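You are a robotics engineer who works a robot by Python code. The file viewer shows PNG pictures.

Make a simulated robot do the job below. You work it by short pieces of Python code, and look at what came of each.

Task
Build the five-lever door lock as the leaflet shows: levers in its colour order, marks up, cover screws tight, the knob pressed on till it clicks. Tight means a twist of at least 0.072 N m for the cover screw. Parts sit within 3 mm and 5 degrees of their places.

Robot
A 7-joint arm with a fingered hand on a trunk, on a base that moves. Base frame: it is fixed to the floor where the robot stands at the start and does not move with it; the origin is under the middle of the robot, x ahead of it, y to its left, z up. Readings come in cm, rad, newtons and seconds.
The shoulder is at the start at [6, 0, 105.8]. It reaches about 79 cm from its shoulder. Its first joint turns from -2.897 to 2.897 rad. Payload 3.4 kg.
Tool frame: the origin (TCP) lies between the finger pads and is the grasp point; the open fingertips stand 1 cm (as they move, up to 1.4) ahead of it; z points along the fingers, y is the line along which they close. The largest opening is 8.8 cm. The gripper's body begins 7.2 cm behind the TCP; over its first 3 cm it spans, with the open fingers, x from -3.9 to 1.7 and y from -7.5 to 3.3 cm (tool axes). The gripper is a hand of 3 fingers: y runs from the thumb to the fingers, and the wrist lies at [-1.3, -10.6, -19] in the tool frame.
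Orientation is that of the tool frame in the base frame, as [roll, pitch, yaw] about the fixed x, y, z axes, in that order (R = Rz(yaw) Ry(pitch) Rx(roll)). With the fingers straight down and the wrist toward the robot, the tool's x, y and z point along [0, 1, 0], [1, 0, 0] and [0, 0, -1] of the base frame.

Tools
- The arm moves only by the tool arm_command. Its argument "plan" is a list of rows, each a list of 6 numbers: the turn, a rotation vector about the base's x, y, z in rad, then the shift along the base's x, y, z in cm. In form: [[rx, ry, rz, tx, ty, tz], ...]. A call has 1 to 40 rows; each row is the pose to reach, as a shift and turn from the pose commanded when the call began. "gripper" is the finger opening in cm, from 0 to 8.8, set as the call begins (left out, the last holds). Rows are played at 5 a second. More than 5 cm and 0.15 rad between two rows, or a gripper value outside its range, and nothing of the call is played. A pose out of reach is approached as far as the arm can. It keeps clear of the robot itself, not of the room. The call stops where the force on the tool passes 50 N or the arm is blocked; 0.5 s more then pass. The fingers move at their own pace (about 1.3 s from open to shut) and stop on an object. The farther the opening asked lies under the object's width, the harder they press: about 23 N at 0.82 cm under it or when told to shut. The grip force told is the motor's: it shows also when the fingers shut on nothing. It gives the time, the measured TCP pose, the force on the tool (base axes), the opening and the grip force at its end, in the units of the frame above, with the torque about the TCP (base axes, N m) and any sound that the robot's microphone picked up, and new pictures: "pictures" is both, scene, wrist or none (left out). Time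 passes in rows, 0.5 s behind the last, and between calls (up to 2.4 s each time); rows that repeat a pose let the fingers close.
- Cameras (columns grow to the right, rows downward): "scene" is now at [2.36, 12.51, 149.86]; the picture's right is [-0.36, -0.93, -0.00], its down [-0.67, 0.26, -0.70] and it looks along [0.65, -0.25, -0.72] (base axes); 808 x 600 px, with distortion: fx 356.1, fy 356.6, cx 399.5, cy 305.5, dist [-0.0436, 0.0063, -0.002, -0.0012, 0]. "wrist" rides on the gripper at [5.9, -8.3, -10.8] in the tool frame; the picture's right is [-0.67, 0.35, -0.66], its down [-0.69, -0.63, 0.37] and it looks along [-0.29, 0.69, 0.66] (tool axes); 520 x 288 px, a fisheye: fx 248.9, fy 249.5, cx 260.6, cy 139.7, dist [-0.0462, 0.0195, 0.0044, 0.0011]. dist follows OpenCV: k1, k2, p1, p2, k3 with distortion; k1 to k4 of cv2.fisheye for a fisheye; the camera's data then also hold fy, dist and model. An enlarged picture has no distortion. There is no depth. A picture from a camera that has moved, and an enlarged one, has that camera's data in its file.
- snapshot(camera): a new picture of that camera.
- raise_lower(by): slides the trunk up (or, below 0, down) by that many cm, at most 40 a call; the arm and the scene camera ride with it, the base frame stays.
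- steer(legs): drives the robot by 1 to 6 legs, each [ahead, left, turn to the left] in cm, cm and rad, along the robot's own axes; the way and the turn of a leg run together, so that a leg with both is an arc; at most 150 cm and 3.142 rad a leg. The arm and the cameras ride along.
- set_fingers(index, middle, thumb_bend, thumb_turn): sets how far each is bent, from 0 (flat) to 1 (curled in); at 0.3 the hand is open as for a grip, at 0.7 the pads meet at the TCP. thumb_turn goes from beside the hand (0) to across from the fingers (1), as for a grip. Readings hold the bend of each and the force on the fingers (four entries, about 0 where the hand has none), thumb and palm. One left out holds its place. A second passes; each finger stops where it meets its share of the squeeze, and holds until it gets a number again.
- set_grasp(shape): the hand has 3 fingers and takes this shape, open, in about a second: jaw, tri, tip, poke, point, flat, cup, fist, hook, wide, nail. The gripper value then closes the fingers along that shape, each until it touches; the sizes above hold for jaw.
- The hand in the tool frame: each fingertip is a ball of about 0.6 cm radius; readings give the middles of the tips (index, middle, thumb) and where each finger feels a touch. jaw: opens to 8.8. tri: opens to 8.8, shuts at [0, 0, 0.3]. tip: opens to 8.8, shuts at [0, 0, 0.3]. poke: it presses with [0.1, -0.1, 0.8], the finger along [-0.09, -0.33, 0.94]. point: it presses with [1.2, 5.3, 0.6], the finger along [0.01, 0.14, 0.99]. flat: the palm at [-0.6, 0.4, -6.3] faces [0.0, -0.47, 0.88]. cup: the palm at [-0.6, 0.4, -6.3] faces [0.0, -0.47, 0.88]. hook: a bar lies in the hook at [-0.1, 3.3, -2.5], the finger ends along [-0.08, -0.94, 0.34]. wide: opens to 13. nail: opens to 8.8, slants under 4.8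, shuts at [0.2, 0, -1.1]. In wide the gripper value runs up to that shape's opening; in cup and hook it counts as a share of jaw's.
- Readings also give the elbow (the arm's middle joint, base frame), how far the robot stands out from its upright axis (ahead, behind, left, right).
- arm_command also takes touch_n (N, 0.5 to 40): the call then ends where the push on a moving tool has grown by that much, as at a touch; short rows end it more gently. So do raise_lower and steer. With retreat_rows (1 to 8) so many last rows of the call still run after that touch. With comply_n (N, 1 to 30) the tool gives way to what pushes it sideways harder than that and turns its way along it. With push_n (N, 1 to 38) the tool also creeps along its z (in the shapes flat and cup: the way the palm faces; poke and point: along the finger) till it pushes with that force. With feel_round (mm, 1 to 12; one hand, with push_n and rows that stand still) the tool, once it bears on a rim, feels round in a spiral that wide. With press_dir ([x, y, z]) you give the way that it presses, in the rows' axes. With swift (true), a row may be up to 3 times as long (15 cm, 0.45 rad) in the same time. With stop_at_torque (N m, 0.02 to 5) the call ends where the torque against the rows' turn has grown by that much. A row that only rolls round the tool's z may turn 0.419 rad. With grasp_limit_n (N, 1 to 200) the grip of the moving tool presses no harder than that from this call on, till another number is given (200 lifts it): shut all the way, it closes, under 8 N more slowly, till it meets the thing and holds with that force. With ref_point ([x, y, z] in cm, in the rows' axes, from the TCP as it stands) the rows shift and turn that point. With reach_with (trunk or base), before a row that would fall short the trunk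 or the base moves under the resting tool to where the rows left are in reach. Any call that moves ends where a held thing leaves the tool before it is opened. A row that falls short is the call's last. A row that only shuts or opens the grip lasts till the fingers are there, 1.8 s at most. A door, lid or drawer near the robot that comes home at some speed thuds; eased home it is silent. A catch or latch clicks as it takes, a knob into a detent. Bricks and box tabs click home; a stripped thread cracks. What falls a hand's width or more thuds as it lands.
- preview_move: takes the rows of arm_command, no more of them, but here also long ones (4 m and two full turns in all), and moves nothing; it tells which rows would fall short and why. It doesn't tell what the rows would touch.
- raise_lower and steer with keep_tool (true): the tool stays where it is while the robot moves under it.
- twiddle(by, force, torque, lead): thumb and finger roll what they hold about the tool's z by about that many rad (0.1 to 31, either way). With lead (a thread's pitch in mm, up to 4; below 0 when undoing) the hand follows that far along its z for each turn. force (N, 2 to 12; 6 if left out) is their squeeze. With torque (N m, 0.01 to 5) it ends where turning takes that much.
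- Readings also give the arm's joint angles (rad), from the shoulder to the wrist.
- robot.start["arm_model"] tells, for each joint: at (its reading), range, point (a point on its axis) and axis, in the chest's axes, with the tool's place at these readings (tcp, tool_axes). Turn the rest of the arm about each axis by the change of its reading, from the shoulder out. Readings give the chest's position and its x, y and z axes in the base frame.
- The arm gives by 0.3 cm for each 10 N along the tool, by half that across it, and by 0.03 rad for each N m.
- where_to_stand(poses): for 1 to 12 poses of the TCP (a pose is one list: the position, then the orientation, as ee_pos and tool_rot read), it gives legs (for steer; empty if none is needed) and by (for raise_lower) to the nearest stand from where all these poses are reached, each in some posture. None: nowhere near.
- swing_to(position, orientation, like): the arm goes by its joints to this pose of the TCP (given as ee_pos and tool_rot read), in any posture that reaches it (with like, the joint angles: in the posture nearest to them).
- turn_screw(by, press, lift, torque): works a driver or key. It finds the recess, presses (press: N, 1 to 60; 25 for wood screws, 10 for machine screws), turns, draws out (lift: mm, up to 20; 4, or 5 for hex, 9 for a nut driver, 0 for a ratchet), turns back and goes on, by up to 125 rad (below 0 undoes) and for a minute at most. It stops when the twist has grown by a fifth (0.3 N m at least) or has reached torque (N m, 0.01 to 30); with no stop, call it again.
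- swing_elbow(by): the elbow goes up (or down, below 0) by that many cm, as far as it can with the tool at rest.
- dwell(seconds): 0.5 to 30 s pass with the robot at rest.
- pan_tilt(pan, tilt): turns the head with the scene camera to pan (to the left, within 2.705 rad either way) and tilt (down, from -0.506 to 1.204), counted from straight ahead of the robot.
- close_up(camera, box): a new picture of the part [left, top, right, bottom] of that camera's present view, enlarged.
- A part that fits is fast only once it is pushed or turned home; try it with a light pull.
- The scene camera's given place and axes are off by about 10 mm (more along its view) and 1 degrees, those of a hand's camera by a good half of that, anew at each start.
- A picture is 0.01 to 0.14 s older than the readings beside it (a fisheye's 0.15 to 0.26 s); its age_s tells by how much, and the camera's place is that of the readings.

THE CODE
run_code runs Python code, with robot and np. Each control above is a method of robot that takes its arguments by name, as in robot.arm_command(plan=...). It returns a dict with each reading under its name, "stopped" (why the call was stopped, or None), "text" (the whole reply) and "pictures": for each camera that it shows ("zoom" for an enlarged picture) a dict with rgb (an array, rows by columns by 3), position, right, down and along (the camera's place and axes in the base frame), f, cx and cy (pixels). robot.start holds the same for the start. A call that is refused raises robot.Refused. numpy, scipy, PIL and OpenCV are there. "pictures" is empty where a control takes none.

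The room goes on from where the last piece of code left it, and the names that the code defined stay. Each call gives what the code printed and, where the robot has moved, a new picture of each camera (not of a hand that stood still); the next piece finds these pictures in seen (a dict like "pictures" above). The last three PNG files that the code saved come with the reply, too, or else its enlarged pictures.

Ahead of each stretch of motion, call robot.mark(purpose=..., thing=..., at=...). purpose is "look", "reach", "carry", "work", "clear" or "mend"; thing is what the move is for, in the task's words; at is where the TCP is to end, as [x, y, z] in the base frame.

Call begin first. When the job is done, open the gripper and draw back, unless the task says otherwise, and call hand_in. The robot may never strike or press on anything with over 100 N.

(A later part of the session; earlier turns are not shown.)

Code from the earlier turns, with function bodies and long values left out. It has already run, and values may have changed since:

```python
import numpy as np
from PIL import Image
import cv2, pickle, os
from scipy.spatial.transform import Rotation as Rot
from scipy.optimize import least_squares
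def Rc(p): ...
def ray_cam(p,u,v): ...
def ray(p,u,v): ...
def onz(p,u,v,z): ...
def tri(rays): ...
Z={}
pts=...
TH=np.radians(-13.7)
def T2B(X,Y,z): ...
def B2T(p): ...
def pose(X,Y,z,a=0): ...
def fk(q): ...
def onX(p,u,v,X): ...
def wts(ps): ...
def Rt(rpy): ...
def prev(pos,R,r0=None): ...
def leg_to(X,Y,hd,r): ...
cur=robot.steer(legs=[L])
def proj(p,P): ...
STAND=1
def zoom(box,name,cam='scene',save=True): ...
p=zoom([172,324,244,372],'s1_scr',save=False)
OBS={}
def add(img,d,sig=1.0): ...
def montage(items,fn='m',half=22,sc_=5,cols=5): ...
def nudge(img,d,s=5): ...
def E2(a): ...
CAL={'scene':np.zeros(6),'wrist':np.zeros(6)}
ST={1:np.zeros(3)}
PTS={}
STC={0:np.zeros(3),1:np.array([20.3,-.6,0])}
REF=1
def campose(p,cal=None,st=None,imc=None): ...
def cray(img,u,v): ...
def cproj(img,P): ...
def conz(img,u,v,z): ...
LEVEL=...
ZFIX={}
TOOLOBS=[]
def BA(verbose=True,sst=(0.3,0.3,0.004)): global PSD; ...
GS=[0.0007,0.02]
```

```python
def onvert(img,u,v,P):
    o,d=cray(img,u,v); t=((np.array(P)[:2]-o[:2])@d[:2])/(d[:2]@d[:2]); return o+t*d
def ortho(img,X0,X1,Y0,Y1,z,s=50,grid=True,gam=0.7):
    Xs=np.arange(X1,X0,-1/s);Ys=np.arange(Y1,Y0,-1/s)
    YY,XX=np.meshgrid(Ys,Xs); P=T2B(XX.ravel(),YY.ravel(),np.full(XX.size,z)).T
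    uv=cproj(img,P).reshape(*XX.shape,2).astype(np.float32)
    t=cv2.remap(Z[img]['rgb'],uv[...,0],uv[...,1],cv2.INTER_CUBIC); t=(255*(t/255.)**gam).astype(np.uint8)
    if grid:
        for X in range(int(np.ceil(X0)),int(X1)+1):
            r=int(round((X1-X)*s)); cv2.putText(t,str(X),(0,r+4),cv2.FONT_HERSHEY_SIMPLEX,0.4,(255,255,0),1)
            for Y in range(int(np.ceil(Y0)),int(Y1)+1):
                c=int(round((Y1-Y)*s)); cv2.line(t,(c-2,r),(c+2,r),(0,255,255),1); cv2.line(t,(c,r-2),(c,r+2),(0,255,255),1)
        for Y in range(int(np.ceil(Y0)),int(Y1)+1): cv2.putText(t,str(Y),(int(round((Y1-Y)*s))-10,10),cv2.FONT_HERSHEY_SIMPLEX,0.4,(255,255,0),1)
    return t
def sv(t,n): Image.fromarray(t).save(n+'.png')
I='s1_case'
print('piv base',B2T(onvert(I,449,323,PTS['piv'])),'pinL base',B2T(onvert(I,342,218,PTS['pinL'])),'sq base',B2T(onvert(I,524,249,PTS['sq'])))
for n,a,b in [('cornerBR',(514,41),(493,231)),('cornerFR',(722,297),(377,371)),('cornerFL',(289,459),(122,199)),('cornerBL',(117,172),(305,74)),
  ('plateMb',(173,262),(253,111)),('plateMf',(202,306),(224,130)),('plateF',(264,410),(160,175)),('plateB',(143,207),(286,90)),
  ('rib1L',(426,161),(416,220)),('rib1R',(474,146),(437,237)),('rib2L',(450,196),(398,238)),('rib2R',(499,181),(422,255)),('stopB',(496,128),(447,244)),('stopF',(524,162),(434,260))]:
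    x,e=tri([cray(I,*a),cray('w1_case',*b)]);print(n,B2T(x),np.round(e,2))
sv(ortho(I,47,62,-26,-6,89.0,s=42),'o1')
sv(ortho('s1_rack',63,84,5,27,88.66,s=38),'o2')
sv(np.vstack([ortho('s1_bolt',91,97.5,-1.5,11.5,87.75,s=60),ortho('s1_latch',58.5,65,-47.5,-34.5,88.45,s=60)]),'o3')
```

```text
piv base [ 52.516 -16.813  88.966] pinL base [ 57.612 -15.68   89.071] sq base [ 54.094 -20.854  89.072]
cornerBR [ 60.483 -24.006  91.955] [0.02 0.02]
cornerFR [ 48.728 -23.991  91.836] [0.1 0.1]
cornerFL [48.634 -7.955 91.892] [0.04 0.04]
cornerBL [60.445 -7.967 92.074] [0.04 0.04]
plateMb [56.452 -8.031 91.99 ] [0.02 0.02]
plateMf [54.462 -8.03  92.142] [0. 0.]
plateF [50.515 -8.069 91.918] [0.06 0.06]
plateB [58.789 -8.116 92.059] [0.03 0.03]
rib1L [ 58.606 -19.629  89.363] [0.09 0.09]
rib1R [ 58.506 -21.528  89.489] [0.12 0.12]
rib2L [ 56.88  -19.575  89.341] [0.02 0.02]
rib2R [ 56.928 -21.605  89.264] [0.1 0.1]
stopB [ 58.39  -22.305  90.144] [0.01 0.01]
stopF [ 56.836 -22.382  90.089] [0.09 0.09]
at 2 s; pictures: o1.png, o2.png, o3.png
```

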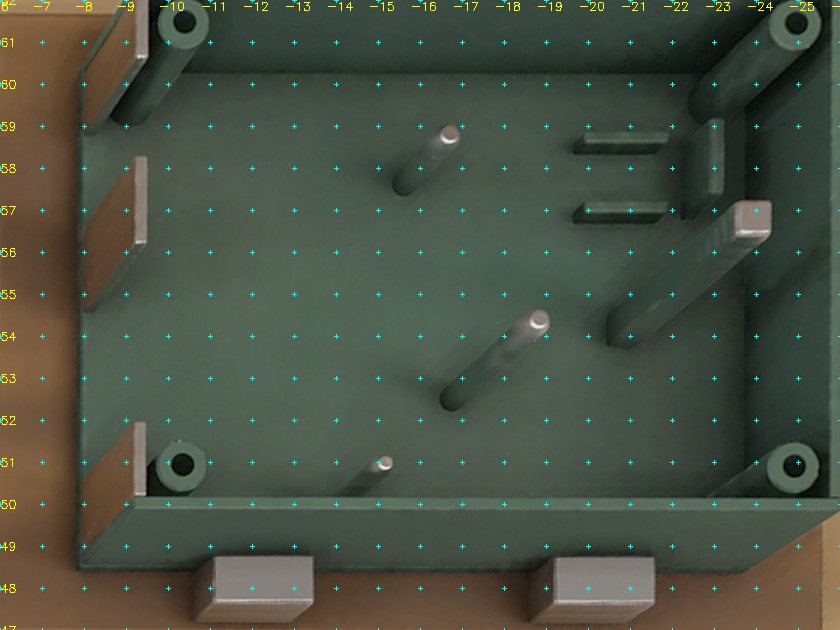

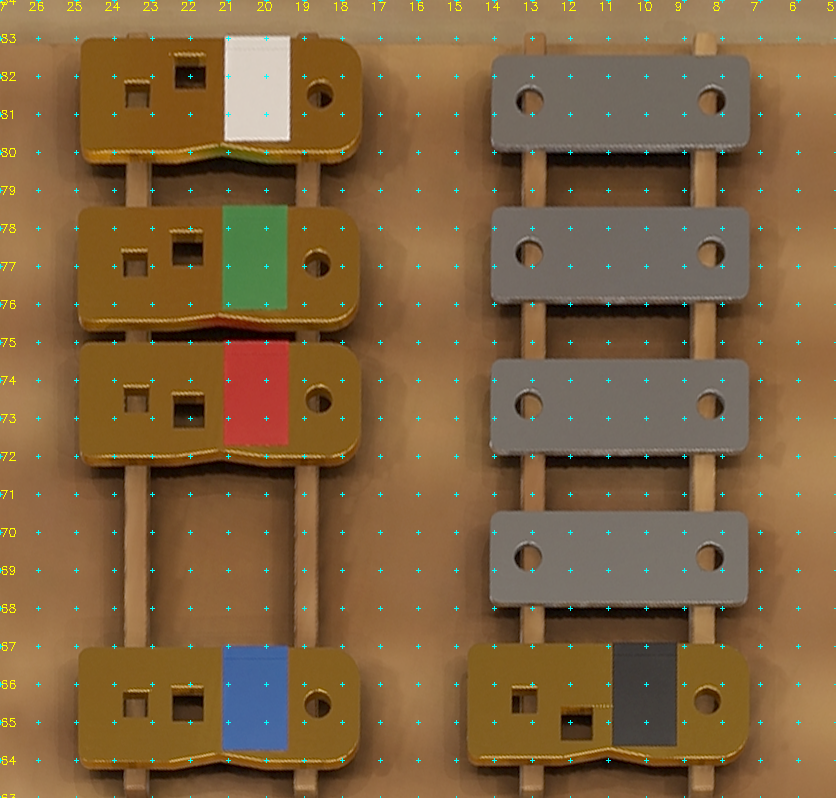

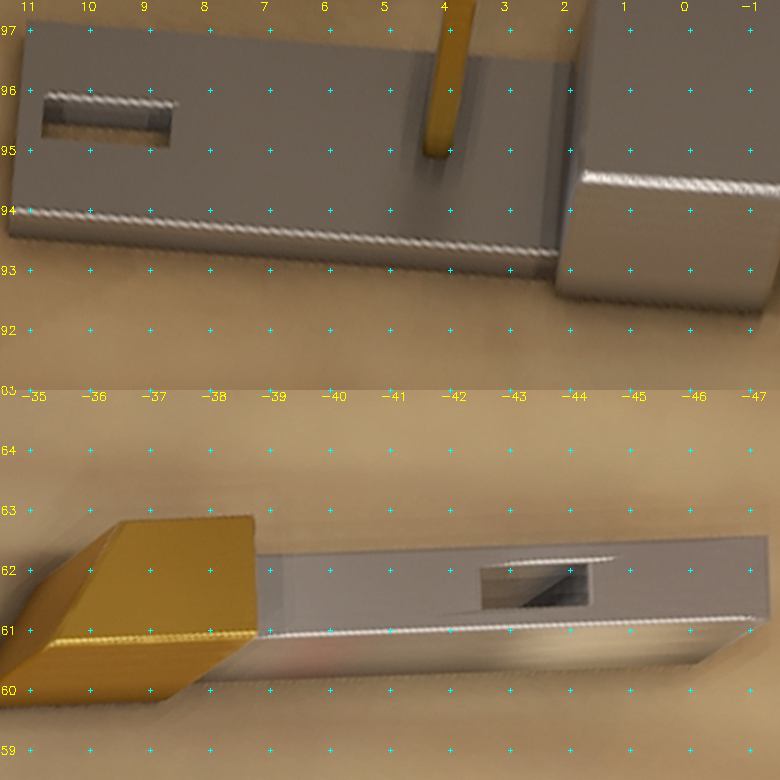

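```python
p=zoom([570,140,770,290],'s1_hand')
def tips(r=None):
    r=r or cur; return np.array(r['ee_pos'])+np.array(r['fingertips'])@Rt(r['tool_rot']).T
def drawtips(img,r=None,fn=None):
    t=Z[img]['rgb'].copy();p=Z[img];o,R=campose(p)
    for P in tips(r):
        d=P-o;D=np.linalg.norm(d);d/=D;a=np.cross(d,[0,0,1.]);a/=np.linalg.norm(a);b=np.cross(d,a)
        c=[P+0.6*(np.cos(w)*a+np.sin(w)*b) for w in np.linspace(0,2*np.pi,40)]
        cv2.polylines(t,[(cproj(img,c)*16).astype(np.int32)],True,(255,0,0),1,cv2.LINE_AA,4)
    if fn: sv(t,fn)
    return t
drawtips('s1_hand',fn='h1')
p=zoom([190,100,370,285],'w1_hand','wrist',save=False);drawtips('w1_hand',fn='h2')
p=zoom([470,235,560,295],'s1_leaf',save=True)
```

```text
at 2 s; pictures: h1.png, h2.png, s1_leaf.png
```

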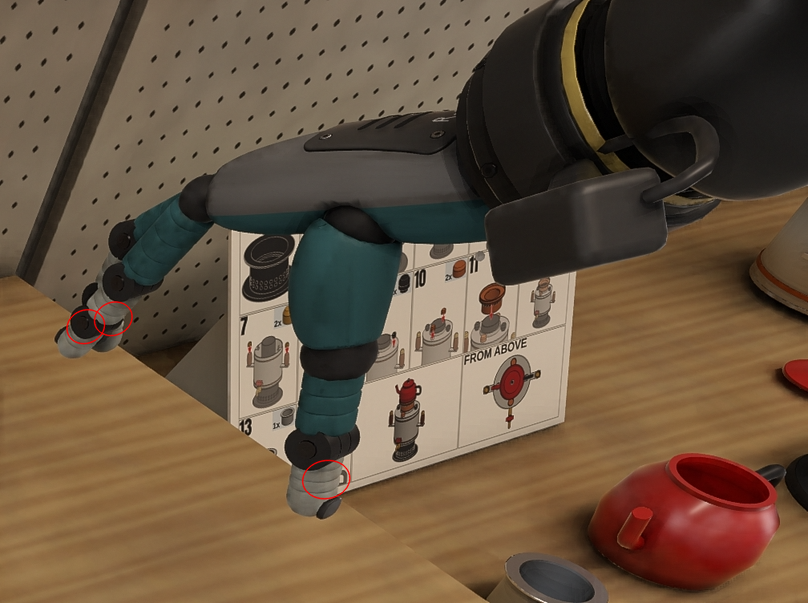

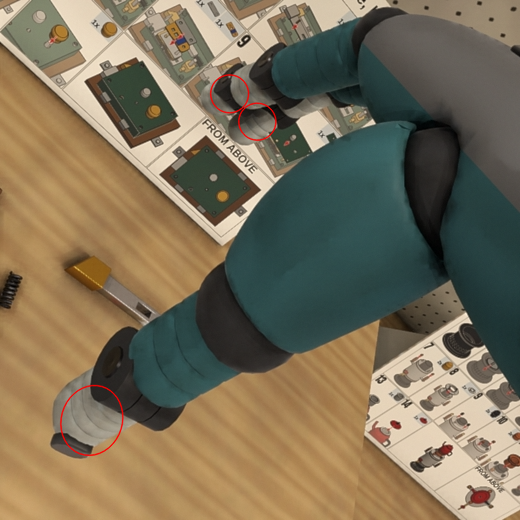

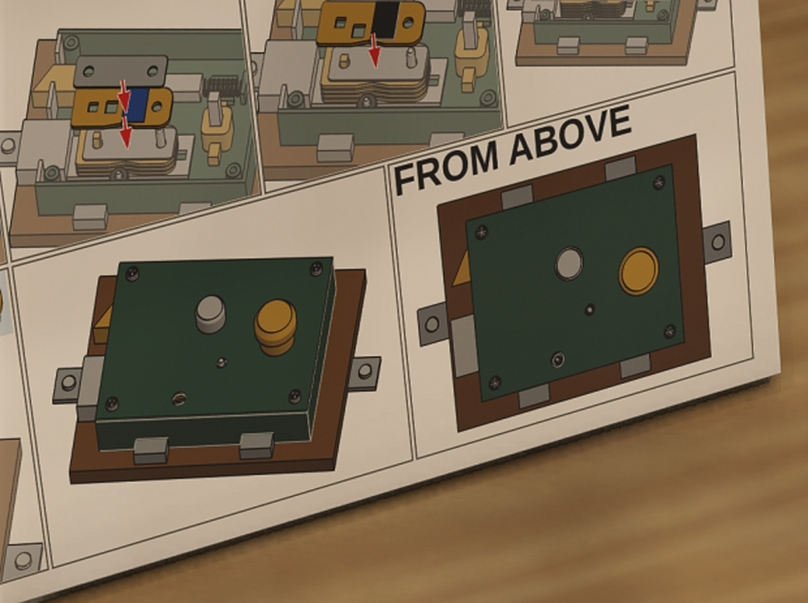

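```python
p=zoom([456,180,500,222],'lf3');p=zoom([488,174,528,214],'lf4');p=zoom([516,170,556,212],'lf5')
```

```text
at 2 s; pictures: lf3.png, lf4.png, lf5.png
```

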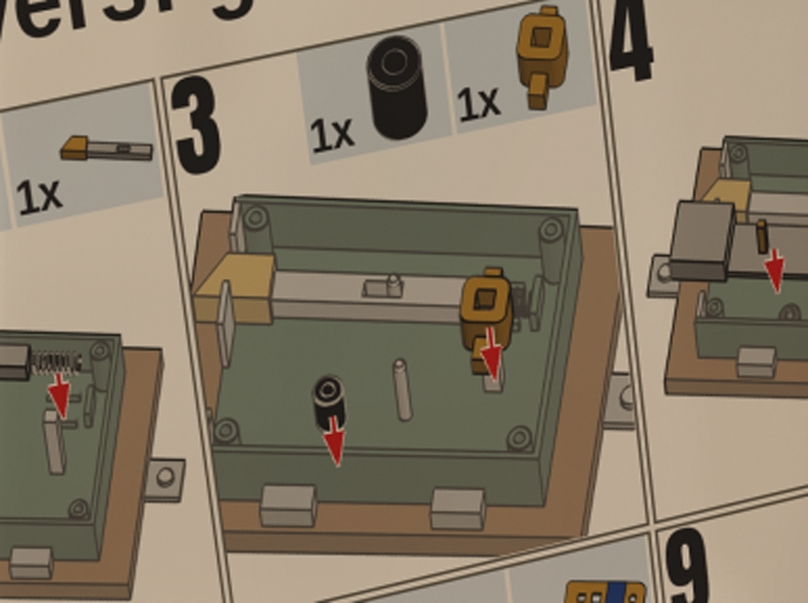

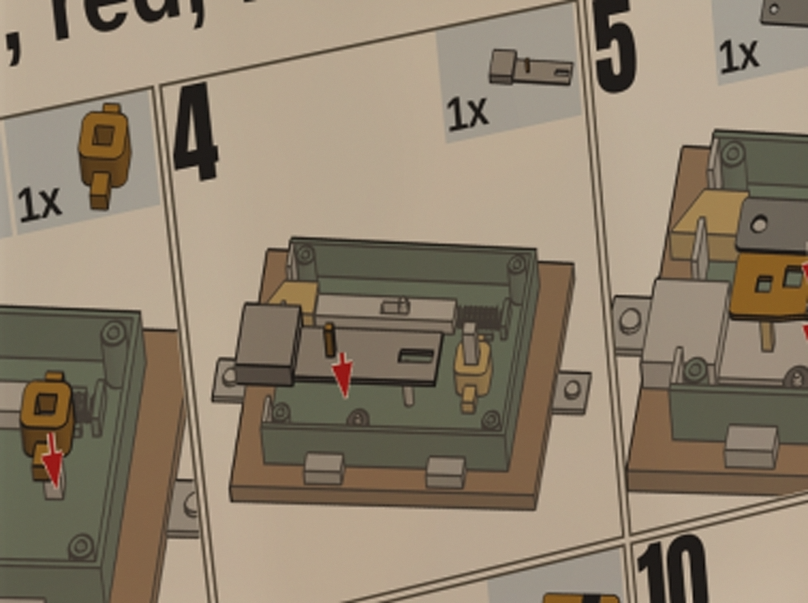

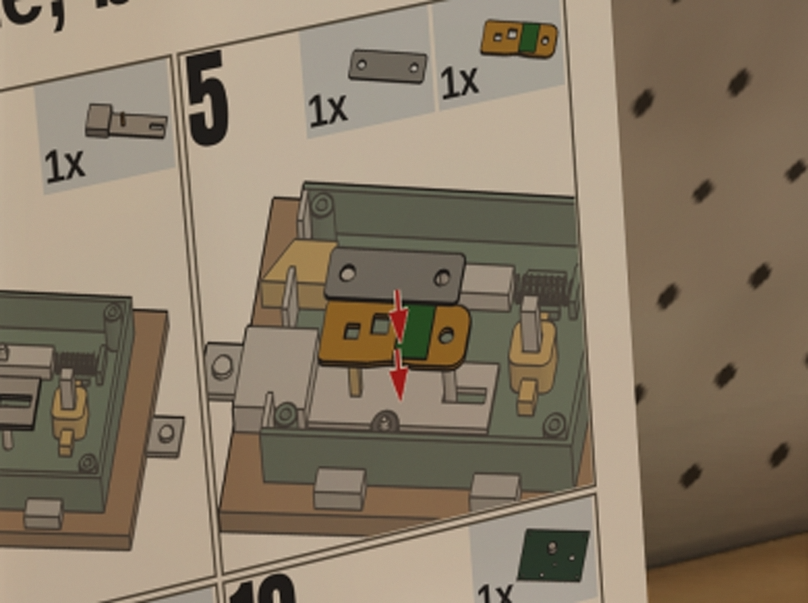

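```python
Tp={k:B2T(v) for k,v in PTS.items()}
src=np.float32([(481,232),(659,182),(494,383),(670,331)]);dst=np.float32([Tp[k][:2] for k in('bBL','bBR','bFL','bFR')])
H=cv2.getPerspectiveTransform(src,dst)
for n,uv in {'latchtip':(452,286),'boltB':(451,320),'boltF':(457,377),'knob':(639,270),'cknob':(568,263),'piv':(590,309),'key':(558,359),'coverBL':(467,220),'coverFR':(684,341)}.items():
    print(n,cv2.perspectiveTransform(np.float32([[uv]]),H)[0,0])
def dlt(P,uv):
    P=np.array(P,float);uv=np.array(uv,float);m=P.mean(0);A=[]
    for p,(u,v) in zip(P-m,uv):
        h=np.r_[p,1];A.append(np.r_[h,0*h,-u*p]);A.append(np.r_[0*h,h,-v*p])
    x=np.linalg.lstsq(np.array(A),uv.ravel(),rcond=None)[0];M=np.r_[x,1].reshape(3,4)
    def back(u,v,z):
        a=M[0]-u*M[2];b=M[1]-v*M[2];s=np.linalg.solve([a[:2],b[:2]],[-a[2]*(z-m[2])-a[3],-b[2]*(z-m[2])-b[3]]);return s+m[:2]
    q=np.c_[P-m,np.ones(len(P))]@M.T;print('res',np.abs(q[:,:2]/q[:,2:]-uv).max());return back
F=88.95
bk=dlt([Tp[k] for k in('bBL','bBR','bFL','bFR','piv','pinL')]+[[*Tp['piv'][:2],F],[60.48,-24,91.95],[48.7,-24,91.95],[48.7,-24,F-.25]],[(256,217),(551,229),(226,430),(519,438),(400,364),(394,277),(404,416),(579,209),(544,459),(546,505)])
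print('shoulder',bk(273,289,F+1.6),'tip',bk(195,291,F+1.6),'slot',bk(363,295,F+1.2),bk(402,297,F+1.2))
bk=dlt([Tp[k] for k in('bBL','bBR','bFL','bFR','sq','pinL')]+[[*Tp['piv'][:2],F],[60.48,-24,91.95],[48.7,-24,91.95],[48.7,-24,F-.25]],[(306,255),(517,265),(281,412),(491,420),(469,329),(404,300),(409,403),(537,249),(507,435),(508,470)])
print('tail',bk(454,316,F+1.2),bk(457,299,F+1.2),'spring',bk(457,315,F+.6),bk(500,317,F+.6),'slot',bk(381,312,F+1.2),bk(409,313,F+1.2))
zt=87.3
for n,a,b in [('springA',(203,431),(130,222)),('springB',(293,504),(99,299))]:
    x,e=tri([cray('s1_latch',*a),cray('w1_latch',*b)]);print(n,B2T(x),np.round(e,2))
for n,a,b in [('stumptop',(409,220),(294,260)),('stumpbase',(422,307),(272,307)),('headFL',(541,291),(296,345)),('headFR',(700,260),(362,425)),('headBR',(664,155),(425,401)),('headBL',(505,185),(358,324)),('tailF',(103,421),(96,150)),('tailB',(84,326),(160,139)),('headFRbot',(707,323),(349,452))]:
    x,e=tri([cray('s1_bolt',*a),cray('w1_bolt',*b)]);print(n,B2T(x),np.round(e,2))
sv(np.hstack([ortho('s1_latch',54,60,-34,-29,87.85,s=70),ortho('s1_foll',52,58,26.5,32.5,87.95,s=70)]),'o1')
```

```text
latchtip [56.684 -6.54 ]
boltB [54.512 -6.231]
boltF [50.703 -6.283]
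knob [ 54.208 -20.832]
cknob [ 56.011 -15.423]
piv [ 52.586 -16.812]
key [ 49.922 -14.04 ]
coverBL [60.64  -8.106]
coverFR [ 48.627 -23.912]
res 2.0506773156726013
shoulder [ 57.23 -10.08] tip [57.016 -6.498] slot [ 57.363 -14.229] [ 57.33  -16.056]
res 1.4216773053536542
tail [ 57.367 -18.993] [ 58.447 -19.007] spring [ 57.847 -19.073] [ 57.83  -21.902] slot [ 57.434 -14.192] [ 57.442 -16.026]
springA [ 57.29  -31.383  87.776] [0.01 0.01]
springB [ 54.797 -31.95   87.749] [0.03 0.03]
stumptop [95.202  4.203 89.956] [0.03 0.03]
stumpbase [95.411  4.183 87.456] [0.01 0.01]
headFL [93.259  2.033 88.867] [0.02 0.02]
headFR [92.988 -1.359 88.801] [0.06 0.06]
headBR [96.574 -1.694 88.877] [0.04 0.04]
headBL [96.773  1.785 88.924] [0.07 0.07]
tailF [94.276 11.278 87.505] [0.02 0.02]
tailB [97.34  10.999 87.544] [0.02 0.02]
headFRbot [93.157 -1.399 87.096] [0.08 0.08]
at 2 s; pictures: o1.png
```

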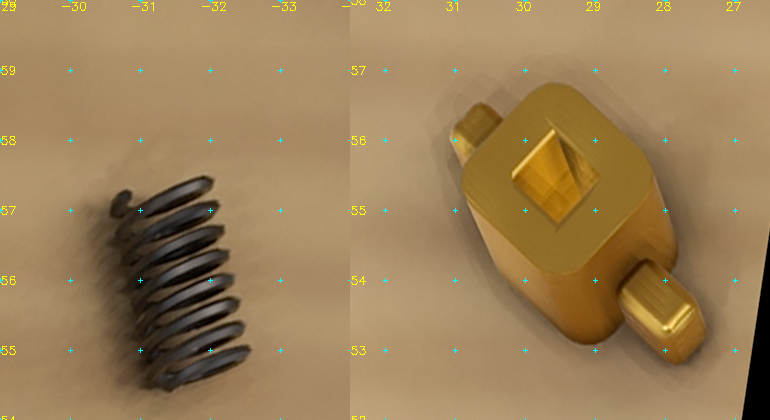

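```python
from scipy.spatial.transform import Slerp
from scipy.interpolate import CubicSpline, PchipInterpolator
def Rdown(a=0,lean=0,side=0):
    # a: yaw in the bench frame (deg, 0 = fingers on the far side); lean: about the tool's x (deg, + tips toward the fingers' side); side: about the tool's y
    return Rt([np.pi,0,np.pi/2+TH+np.radians(a)])@Rot.from_euler('x',-lean,degrees=True).as_matrix()@Rot.from_euler('y',side,degrees=True).as_matrix()
def curT(): return B2T(np.array(cur['ee_pos']))
def curR(): return Rt(cur['tool_rot'])
def yawT(R=None):
    R=curR() if R is None else R; return np.degrees(np.arctan2(R[1,0],R[0,0])-np.pi/2-TH+np.pi)%360-180
def rows_to(wps,vmax=4.0,wmax=0.13,nmin=2,ease=True):
    # wps: list of (bench xyz, R or None); smooth path through them
    P=[np.array(cur['ee_pos'])];Rs=[curR()]
    for p,R in wps: P.append(T2B(*p));Rs.append(Rs[-1] if R is None else R)
    P=np.array(P);RR=Rot.from_matrix(np.array(Rs))
    seg=[max(np.linalg.norm(P[i+1]-P[i])/vmax,(RR[i+1]*RR[i].inv()).magnitude()/wmax,1e-3) for i in range(len(P)-1)]
    s=np.r_[0,np.cumsum(seg)]; f=PchipInterpolator(s,P); sl=Slerp(s,RR)
    n=max(nmin,int(np.ceil(s[-1]*(1.25 if ease else 1))))
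    while True:
        t=np.linspace(0,1,n+1)
        if ease:
            w=np.minimum(1,np.minimum(np.arange(n)+.7,n-np.arange(n)-.3)/2.5);t=np.r_[0,np.cumsum(w)]/w.sum()
        u=np.clip(t*s[-1],0,s[-1]);pp=f(u);rr=sl(u)
        if np.linalg.norm(np.diff(pp,axis=0),axis=1).max()<4.9 and (rr[1:]*rr[:-1].inv()).magnitude().max()<0.148: break
        n+=1
    return [[float(x) for x in np.r_[(rr[i]*RR[0].inv()).as_rotvec(),pp[i]-P[0]]] for i in range(1,n+1)]
def rep(r=None):
    r=r or cur
    print('t',r['time_s'],'T',curT(),'yaw %.2f'%yawT(),'tilt',np.round(np.degrees(B2T(curR()[:,2])[:2]),2),'F',B2T(np.array(r['ft_force'])).round(1),'w',r['width'],'g',r['grip_force'],'stop',r['stopped'])
    print('   q',r['joint angles'],'elbow',B2T(np.array(r['elbow'])).round(1),'chest z',r['chest position'][2],'tips',r['fingertips'],'ff',r['finger forces'])
    known=('time_s','ee_pos','tool_rot','ft_force','wrist_torque','width','grip_force','shape','bend','finger forces','fingertips','joint angles','elbow','trunk travel','robot x','stands out','chest ','head pan')
    ex=[l for l in r['text'].split('\n') if not l.startswith(known)]
    if ex: print('   ',' | '.join(ex))
LOG=[]
def cmd(plan,**k):
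    global cur
    cur=robot.arm_command(plan=plan,**k);LOG.append({a:b for a,b in cur.items() if a!='pictures'});rep();return cur
def go(wps,vmax=4.0,wmax=0.13,nmin=2,ease=True,hold=0,**k):
    rows=rows_to(wps,vmax,wmax,nmin,ease); rows+=[rows[-1]]*hold
    while len(rows)>40: raise ValueError('too long %d'%len(rows))
    return cmd(rows,**k)
def pv(wps,**k):
    rows=rows_to(wps,**k);r=robot.preview_move(plan=rows[:40]);print(len(rows),r['text'][:700])
def mark(p,t,at): robot.mark(purpose=p,thing=t,at=[float(v) for v in T2B(*at)])
def zat(name,cam,P,half,save=True):
    # enlarge round bench point P; half = half width in px of the plain view
    v=robot.snapshot(camera=cam)['pictures'][cam];v['cam']=cam;v['stand']=STAND
    u=cproj(v,T2B(*P))[0];W,H=(808,600) if cam=='scene' else (520,288);hy=half*(.746 if cam=='scene' else 1)
    cx=np.clip(u[0],half,W-half);cy=np.clip(u[1],hy,H-hy)
    return zoom([cx-half,cy-hy,cx+half,cy+hy],name,cam,save)
# fingertip constraints for the cameras' offsets
TIPOBS=[]
def tipres(cal,st,P):
    out=[]
    for img,X,uv,s in TIPOBS:
        p=Z[img];o,R=campose(p,cal,st);q=(X-o)@R;d=ray_cam(p,*uv)
        out+=list((q[:2]-d[:2]/d[2]*q[2])/s)
    return np.array(out) if out else np.zeros(1)
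TOOLOBS[:]=[tipres]
tp=tips()
TIPOBS+=[('s1_hand',tp[0],(73,342),.15),('s1_hand',tp[2],(310,494),.15),('w1_hand',tp[2],(80,424),.15),('w1_hand',tp[0],(219,98),.15),('w1_hand',tp[1],(246,127),.15)]
BA()
for k in ('La','Lb','Ls1','Ls2','Ls3','Ls4','pinL','piv','bBL','bFR','tabL'): print(k,B2T(PTS[k]),PSD[k])
sl=np.mean([B2T(PTS[k]) for k in('Ls1','Ls2','Ls3','Ls4')],0)
g=sl+[-0.11,2.8,0];print('grip',g)
wp=[((g[0]-3,g[1]+3,103),Rdown(2)),((g[0],g[1],g[2]+4.5),Rdown(2.2))]
pv(wp)
```

```text
scene [0.31  0.12  0.355] [ 0.446 -0.153  0.207] sd [0.117 0.253 0.255] [0.384 0.198 0.488]
wrist [ 0.145  0.123 -0.048] [ 0.394 -0.307 -0.52 ] sd [0.237 0.17  0.248] [0.089 0.116 0.214]
stands {1: array([0., 0., 0.]), 0: array([0.118, 0.016, 0.   ])}
rest errors max 0.028924647042057945 0.008927424080418871
s1_case rms 0.32 []
s1_cov rms 0.29 []
s1_drv rms 0.57 []
s1_foll rms 0.09 []
s1_latch rms 0.22 []
s1_rack rms 0.51 []
s_case rms 0.27 []
s_cov rms 0.33 []
s_drv rms 0.40 []
w1_case rms 0.35 []
w1_cov rms 0.57 []
w1_latch rms 0.33 []
w1_rack rms 0.92 [('S2r', [-2.5, -0.1])]
w_case rms 0.37 []
w_cov rms 0.95 [('cknob', [0.8, -2.5])]
La [ 60.22  -34.735  89.978] [0.257 0.369 0.572]
Lb [ 60.392 -38.11   89.951] [0.262 0.421 0.589]
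Ls1 [ 61.674 -42.13   89.651] [0.285 0.499 0.621]
Ls2 [ 61.107 -42.277  89.466] [0.278 0.498 0.623]
Ls3 [ 61.158 -43.978  89.528] [0.283 0.532 0.634]
Ls4 [ 61.744 -43.882  89.643] [0.289 0.534 0.634]
pinL [ 57.399 -15.622  92.008] [0.246 0.188 0.493]
piv [ 52.359 -16.75   93.572] [0.192 0.178 0.471]
bBL [59.332 -9.141 92.978] [0.285 0.196 0.475]
bFR [ 49.384 -22.8    92.978] [0.152 0.194 0.475]
tabL [54.386 -4.858 88.864] [0.261 0.219 0.527]
grip [ 61.311 -40.267  89.572]
12 every row is in reach
fingertips at the last pose, as now bent (base frame): [[55.0, -54.1, 93.9], [54.9, -55.5, 93.8], [45.3, -52.6, 94.0]]
at 2 s; pictures: scene, wrist
```

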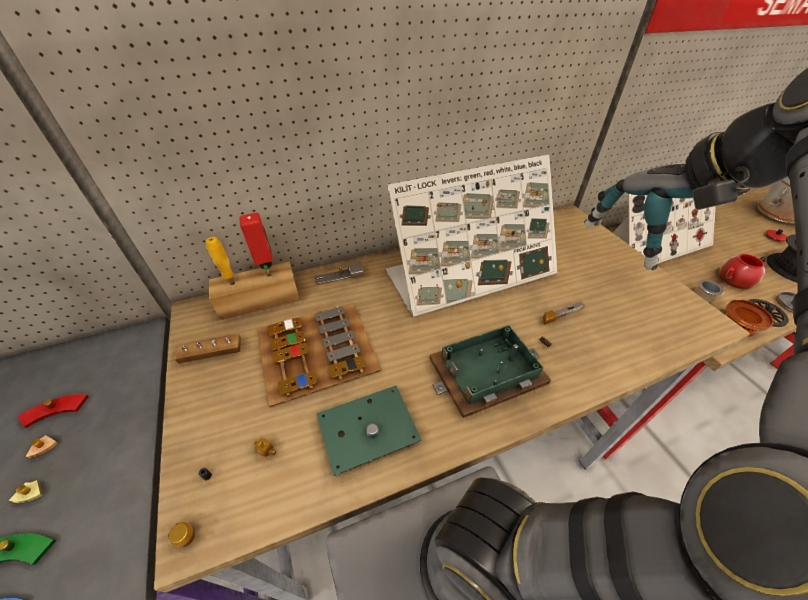

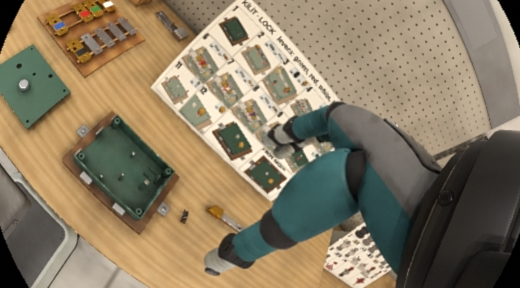

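```python
mark('reach','latch',(g[0],g[1],g[2]))
go(wp,gripper=3.2)
p=zat('s2_hand','scene',curT()+[-1,0,1],50,save=False);drawtips('s2_hand',fn='h1')
p=zat('w2_latch','wrist',curT()+[0,0,-3],90,save=False);drawtips('w2_latch',fn='h2')
p=zat('w2_case','wrist',(54.5,-18,92),70)
```

```text
t 5.6 T [ 61.349 -40.255  94.17 ] yaw 1.79 tilt [-0.03 -0.06] F [ 0.3  1.  -0.5] w 3.28 g 0.0 stop None
   q [-1.559, -1.129, -2.032, 1.056, -0.463, 0.974, -0.902] elbow [ 28.7 -20.1 115.8] chest z 105.79 tips [[0.56, 2.18, 0.33], [-0.92, 2.17, 0.33], [0.02, -2.36, 0.17]] ff [0.0, 0.1, 0.0, 0.0, 0.0, 0.0]
    joints allow a turn about the tool's z of: [2.443, -0.349]
at 6 s; pictures: scene, wrist, h1.png, h2.png, w2_case.png
```

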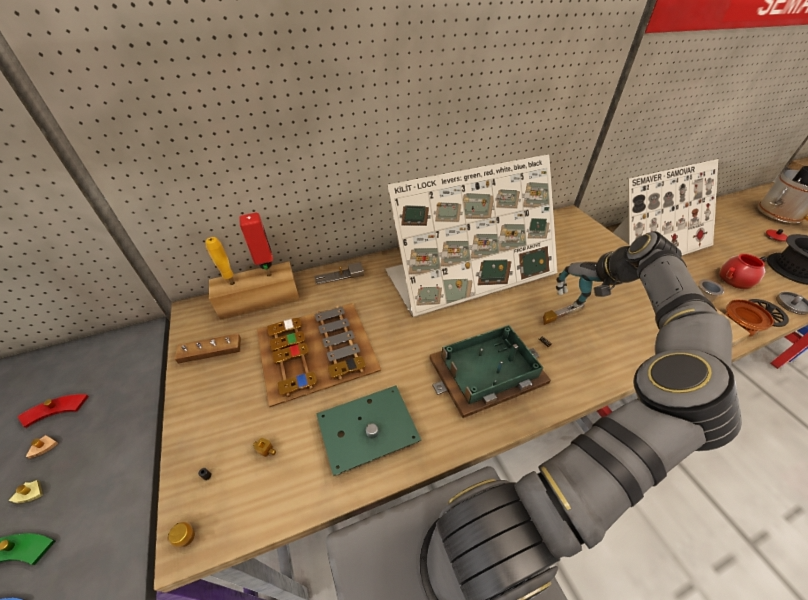

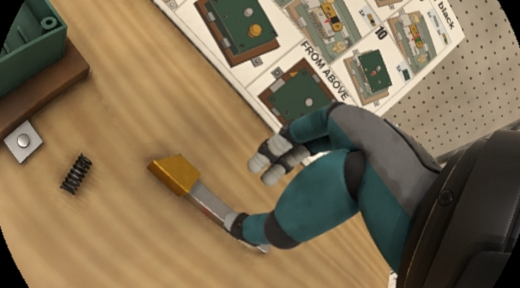

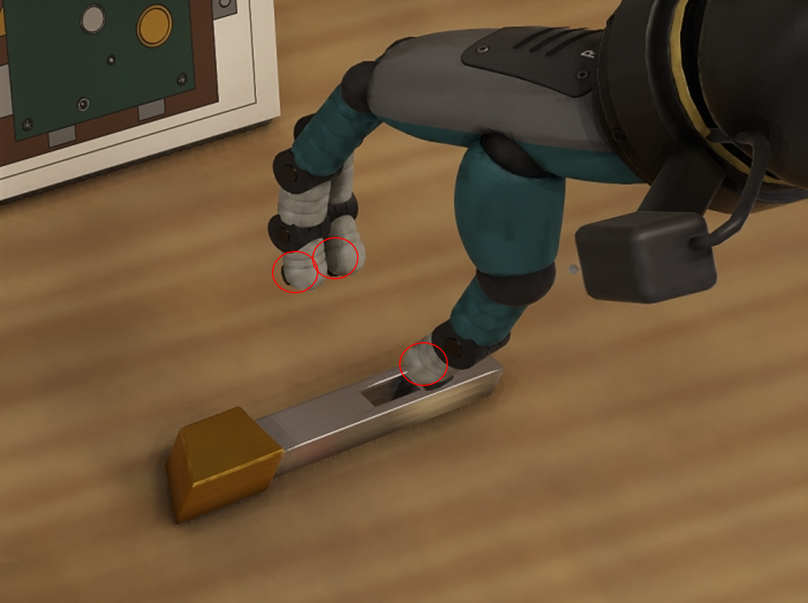

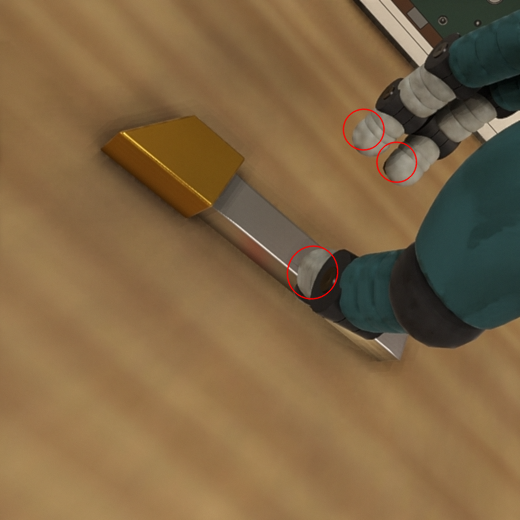

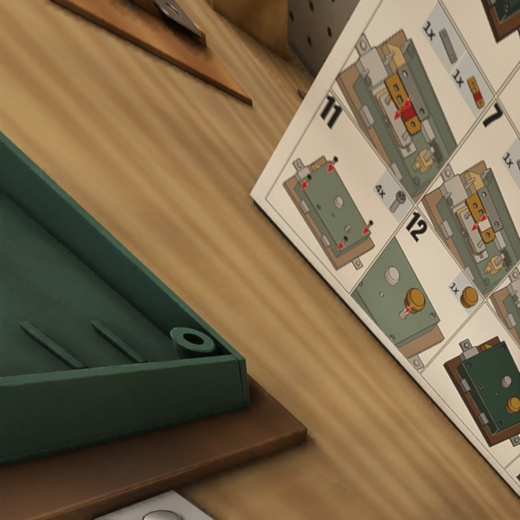

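```python
p=zoom([0,112,100,205],'w2_tab','wrist')
p=zoom([140,130,215,205],'w2_head','wrist')
p=zoom([215,125,305,250],'w2_tips','wrist')
p=zoom([548,262,604,310],'s2_tips',save=False)
```

```text
at 6 s; pictures: w2_tab.png, w2_head.png, w2_tips.png
```

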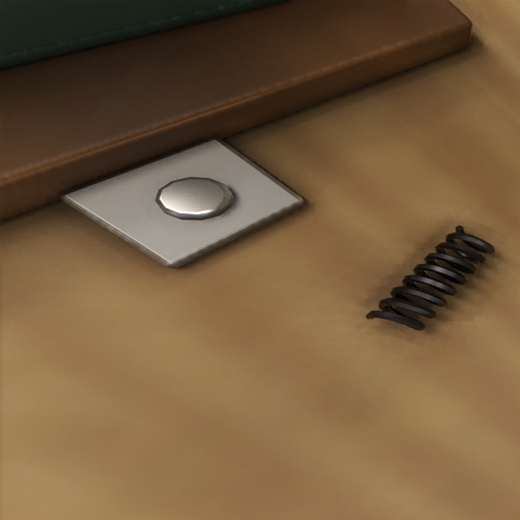

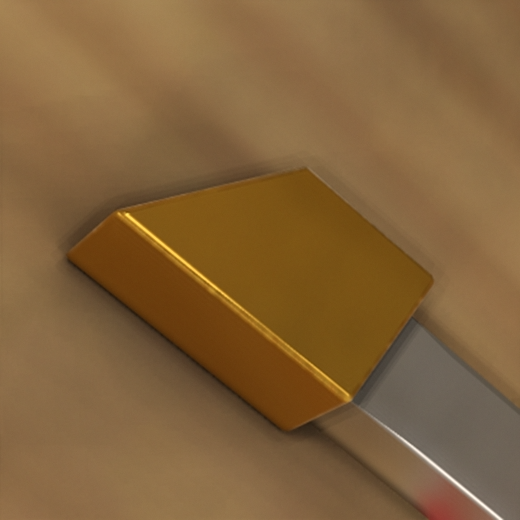

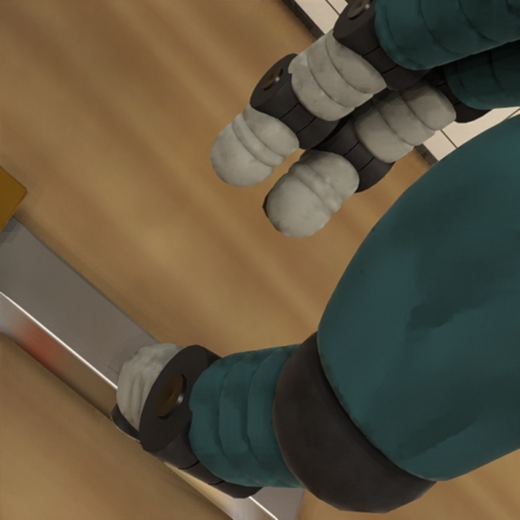

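```python
add('w2_head',dict(La=(120,211),Lb=(350,400),Lc=(433,278),Ld=(306,168),Labot=(68,257),Lbbot=(288,432)),3)
add('s1_latch',dict(Labot=(234,307),Lbbot=(346,264)),2);add('w1_latch',dict(Labot=(254,207),Lbbot=(329,259)),2)
add('w2_tab',dict(tabR=(193,196)),2);add('w2_case',dict(bBR=(192,339)),1.5)
add('w2_case',dict(cornerBR=(246,359)),2);add('s1_case',dict(cornerBR=(514,41)),1.5);add('w1_case',dict(cornerBR=(493,231)),1.5);add('s_case',dict(cornerBR=(560,122)),1.5);add('w_case',dict(cornerBR=(471,273)),1.5)
LEVEL+= [['La','Lb','Lc','Ld'],['Labot','Lbbot']]
tp=tips()
TIPOBS+=[('w2_tips',tp[0],(243,153),.08),('w2_tips',tp[1],(299,203),.08),('s2_hand',tp[0],(302,272),.1),('s2_hand',tp[1],(346,256),.1),('s2_hand',tp[2],(425,366),.1)]
BA()
for k in ('La','Lb','Lc','Ld','Labot','Lbbot','Ls1','Ls2','Ls3','Ls4','pinL','piv','bBL','bFR','tabL'): print(k,B2T(PTS[k]),PSD[k])
print(tipres(CAL,ST,None).round(1))
def totool(P,r=None):
    r=r or cur; return (np.array(P)-np.array(r['ee_pos']))@Rt(r['tool_rot'])
for n,a,b in [('DIP',(284,234),(272,76)),('PIP',(290,172),(358,6)),('thumbIP',(452,347),(168,396))]:
    x,e=tri([cray('s2_hand',*a),cray('w2_tips',*b)]);print(n,totool(x),np.round(e,2))
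for n,a,b in [('MCP',(358,85),(328,113)),('thumbMCP',(515,283),(281,232)),('thumbbase',(515,152),(357,175))]:
    w=seen['wrist'];w['cam']='wrist';w['stand']=STAND
    x,e=tri([cray('s2_hand',*a),cray(w,*b)]);print(n,totool(x),np.round(e,2))
drawtips('s2_tips',fn='h1');drawtips('w2_tips',fn='h2')
```

```text
scene [0.349 0.049 0.231] [ 0.234 -0.    -0.11 ] sd [0.096 0.112 0.2  ] [0.178 0.145 0.225]
wrist [ 0.209  0.223 -0.177] [ 0.217 -0.434 -0.702] sd [0.083 0.11  0.203] [0.06  0.068 0.191]
stands {1: array([0., 0., 0.]), 0: array([0.074, 0.014, 0.   ])}
rest errors max 0.03291949341124121 0.009593182598504574
s1_case rms 0.39 []
s1_cov rms 0.31 []
s1_drv rms 0.58 []
s1_foll rms 0.09 []
s1_latch rms 0.65 []
s1_rack rms 0.50 []
s_case rms 0.35 []
s_cov rms 0.36 []
s_drv rms 0.38 []
w1_case rms 0.46 []
w1_cov rms 0.60 []
w1_latch rms 1.50 []
w1_rack rms 0.92 []
w2_case rms 1.15 []
w2_head rms 1.50 []
w2_tab rms 0.79 []
w_case rms 0.48 []
w_cov rms 0.97 [('cknob', [0.9, -2.5])]
La [ 60.432 -34.74   89.725] [0.104 0.127 0.163]
Lb [ 60.579 -38.135  89.723] [0.102 0.132 0.164]
Lc [ 62.516 -38.045  89.728] [0.107 0.133 0.164]
Ld [ 62.43  -35.914  89.726] [0.108 0.129 0.163]
Labot [ 60.419 -34.752  88.026] [0.106 0.128 0.171]
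Lbbot [ 60.572 -38.178  88.026] [0.104 0.135 0.172]
Ls1 [ 61.872 -42.152  89.43 ] [0.147 0.283 0.308]
Ls2 [ 61.301 -42.3    89.244] [0.144 0.282 0.307]
Ls3 [ 61.362 -44.022  89.299] [0.148 0.302 0.321]
Ls4 [ 61.954 -43.926  89.412] [0.151 0.304 0.322]
pinL [ 57.464 -15.438  91.85 ] [0.138 0.139 0.161]
piv [ 52.391 -16.577  93.429] [0.129 0.136 0.155]
bBL [59.394 -8.915 92.818] [0.152 0.139 0.142]
bFR [ 49.422 -22.675  92.819] [0.111 0.136 0.141]
tabL [54.406 -4.624 88.688] [0.168 0.141 0.145]
[ 1.3 -0.4  1.  -0.1  1.1 -0.8  0.7  1.3  0.7  0.8 -1.1 -1.1 -1.3 -0.1 -0.2 -0.2 -1.4  0.5  1.2 -0.8]
DIP [ 1.232  2.727 -0.952] [0.01 0.01]
PIP [ 1.367  3.246 -2.928] [0.03 0.03]
thumbIP [ 0.615 -3.116 -1.401] [0.01 0.01]
MCP [ 0.964  2.693 -6.224] [0.23 0.23]
thumbMCP [-0.344 -3.292 -3.677] [0.03 0.03]
thumbbase [ 0.797 -2.348 -8.002] [0.03 0.03]
at 6 s; pictures: h1.png, h2.png
```

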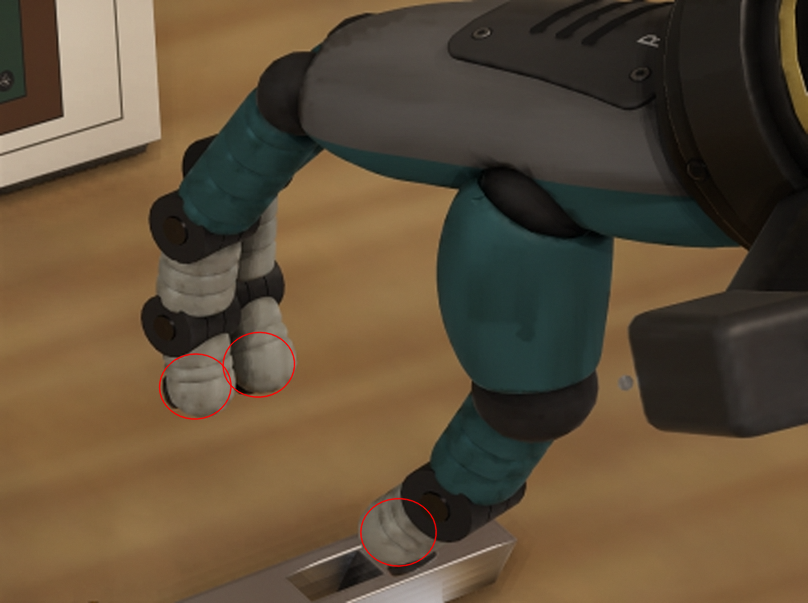

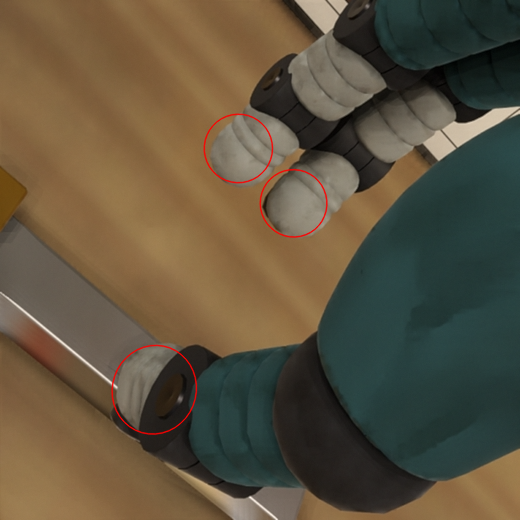

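```python
mark('reach','latch',(61.66,-40.2,89.1))
go([((61.66,-40.2,90.2),Rdown(2.4,8))],vmax=2)
go([((61.66,-40.2,88.8),Rdown(2.4,8))],vmax=0.3,ease=False,touch_n=2)
print(B2T(tips()[0]),B2T(tips()[1]),B2T(tips()[2]))
p=zat('w3','wrist',curT()+[0,1,0],80)
```

```text
t 6.8 T [ 61.779 -40.161  90.18 ] yaw 2.37 tilt [7.91 0.38] F [0.3 0.1 0.4] w 3.28 g 0.0 stop None
   q [-1.459, -1.248, -1.976, 1.162, -0.44, 0.815, -1.018] elbow [ 26.1 -21.2 112.9] chest z 105.79 tips [[0.56, 2.18, 0.33], [-0.92, 2.17, 0.33], [0.02, -2.36, 0.17]] ff [0.0, 0.0, 0.0, 0.1, 0.0, 0.1]
    joints allow a turn about the tool's z of: [0.698, -0.524]
t 8.4 T [ 61.694 -40.274  89.38 ] yaw 2.83 tilt [7.84 0.56] F [0.5 0.  1.1] w 3.3 g 0.0 stop stopped in row 5: the force on the tool changed by as much as was asked; the commanded pose now lies on the row's line, as far along as the tool got
   q [-1.457, -1.265, -1.977, 1.162, -0.445, 0.812, -1.033] elbow [ 26.2 -20.7 112.5] chest z 105.78 tips [[0.56, 2.18, 0.33], [-0.92, 2.17, 0.33], [-0.11, -2.15, 0.14]] ff [0.0, 0.0, 0.1, 0.1, 1.1, 0.0]
    touch: [-, -, [0.29, -2.46, 1.0]] | joints allow a turn about the tool's z of: [0.698, -0.524] | stopped in row 5: the force on the tool changed by as much as was asked; the commanded pose now lies on the row's line, as far along as the tool got
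[ 63.868 -39.606  89.354] [ 63.931 -41.085  89.348] [ 59.591 -40.487  88.946]
at 8 s; pictures: scene, wrist, w3.png
```

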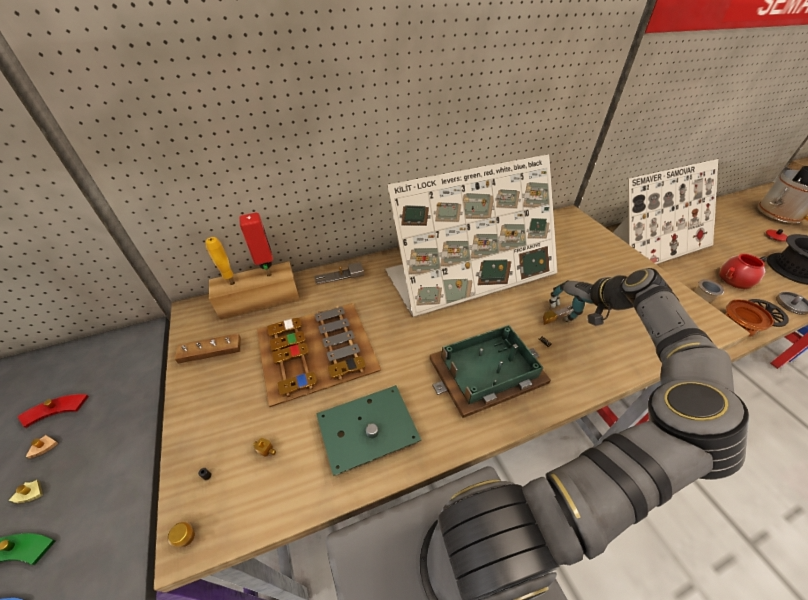

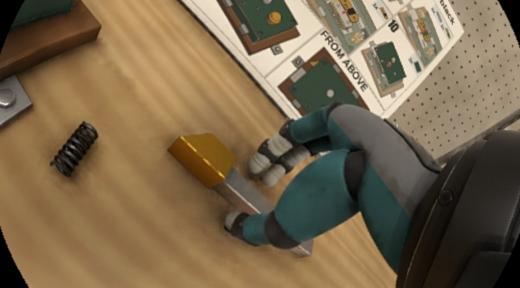

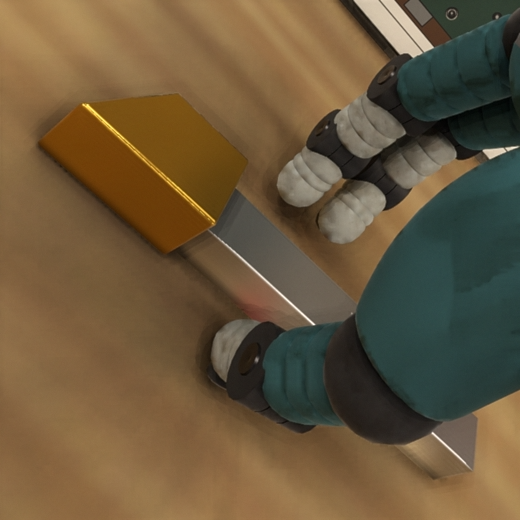

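```python
ZT=88.05
add('w3',dict(La=(85,105),Lb=(214,224),Lc=(247,161),Ld=(178,93),Labot=(39,143),Lbbot=(169,254)),2)
go([((61.66,-40.2,89.25),Rdown(2.4,4))],vmax=0.5)
def grip(w,n=1,**k): return cmd([[0.]*6]*n,gripper=w,**k)
grip(0.0,grasp_limit_n=14)
p=zat('w4','wrist',curT()+[0,1,0],80)
p=zat('s4','scene',curT()+[0,-1,0],35)
```

```text
t 9.6 T [ 61.532 -40.077  89.26 ] yaw 2.54 tilt [ 4.16 -0.1 ] F [ 0.  -0.1  0.4] w 3.19 g 0.0 stop None
   q [-1.497, -1.232, -2.018, 1.145, -0.469, 0.833, -0.981] elbow [ 27.  -21.2 113.1] chest z 105.78 tips [[0.56, 2.18, 0.33], [-0.92, 2.17, 0.33], [0.08, -2.28, 0.32]] ff [0.0, 0.1, 0.1, 0.1, 0.0, 0.1]
    joints allow a turn about the tool's z of: [0.698, -0.524]
t 11.2 T [ 61.523 -40.079  89.25 ] yaw 2.54 tilt [ 4.16 -0.1 ] F [-0.   0.5 -0.6] w 0.83 g 14.4 stop None
   q [-1.497, -1.232, -2.018, 1.145, -0.469, 0.833, -0.981] elbow [ 27.  -21.2 113.1] chest z 105.64 tips [[0.54, 0.93, 0.45], [-0.91, 1.17, 0.31], [0.01, -1.1, 0.19]] ff [9.5, 3.8, 0.1, 0.1, 13.7, 0.0]
    mean force: [0.0, -0.13, 0.12] | touch: [[0.44, 0.69, 0.29], [-0.95, 0.71, 0.28], [0.04, -0.67, 0.33]] | joints allow a turn about the tool's z of: [0.698, -0.524]
at 11 s; pictures: scene, wrist, w4.png, s4.png
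```

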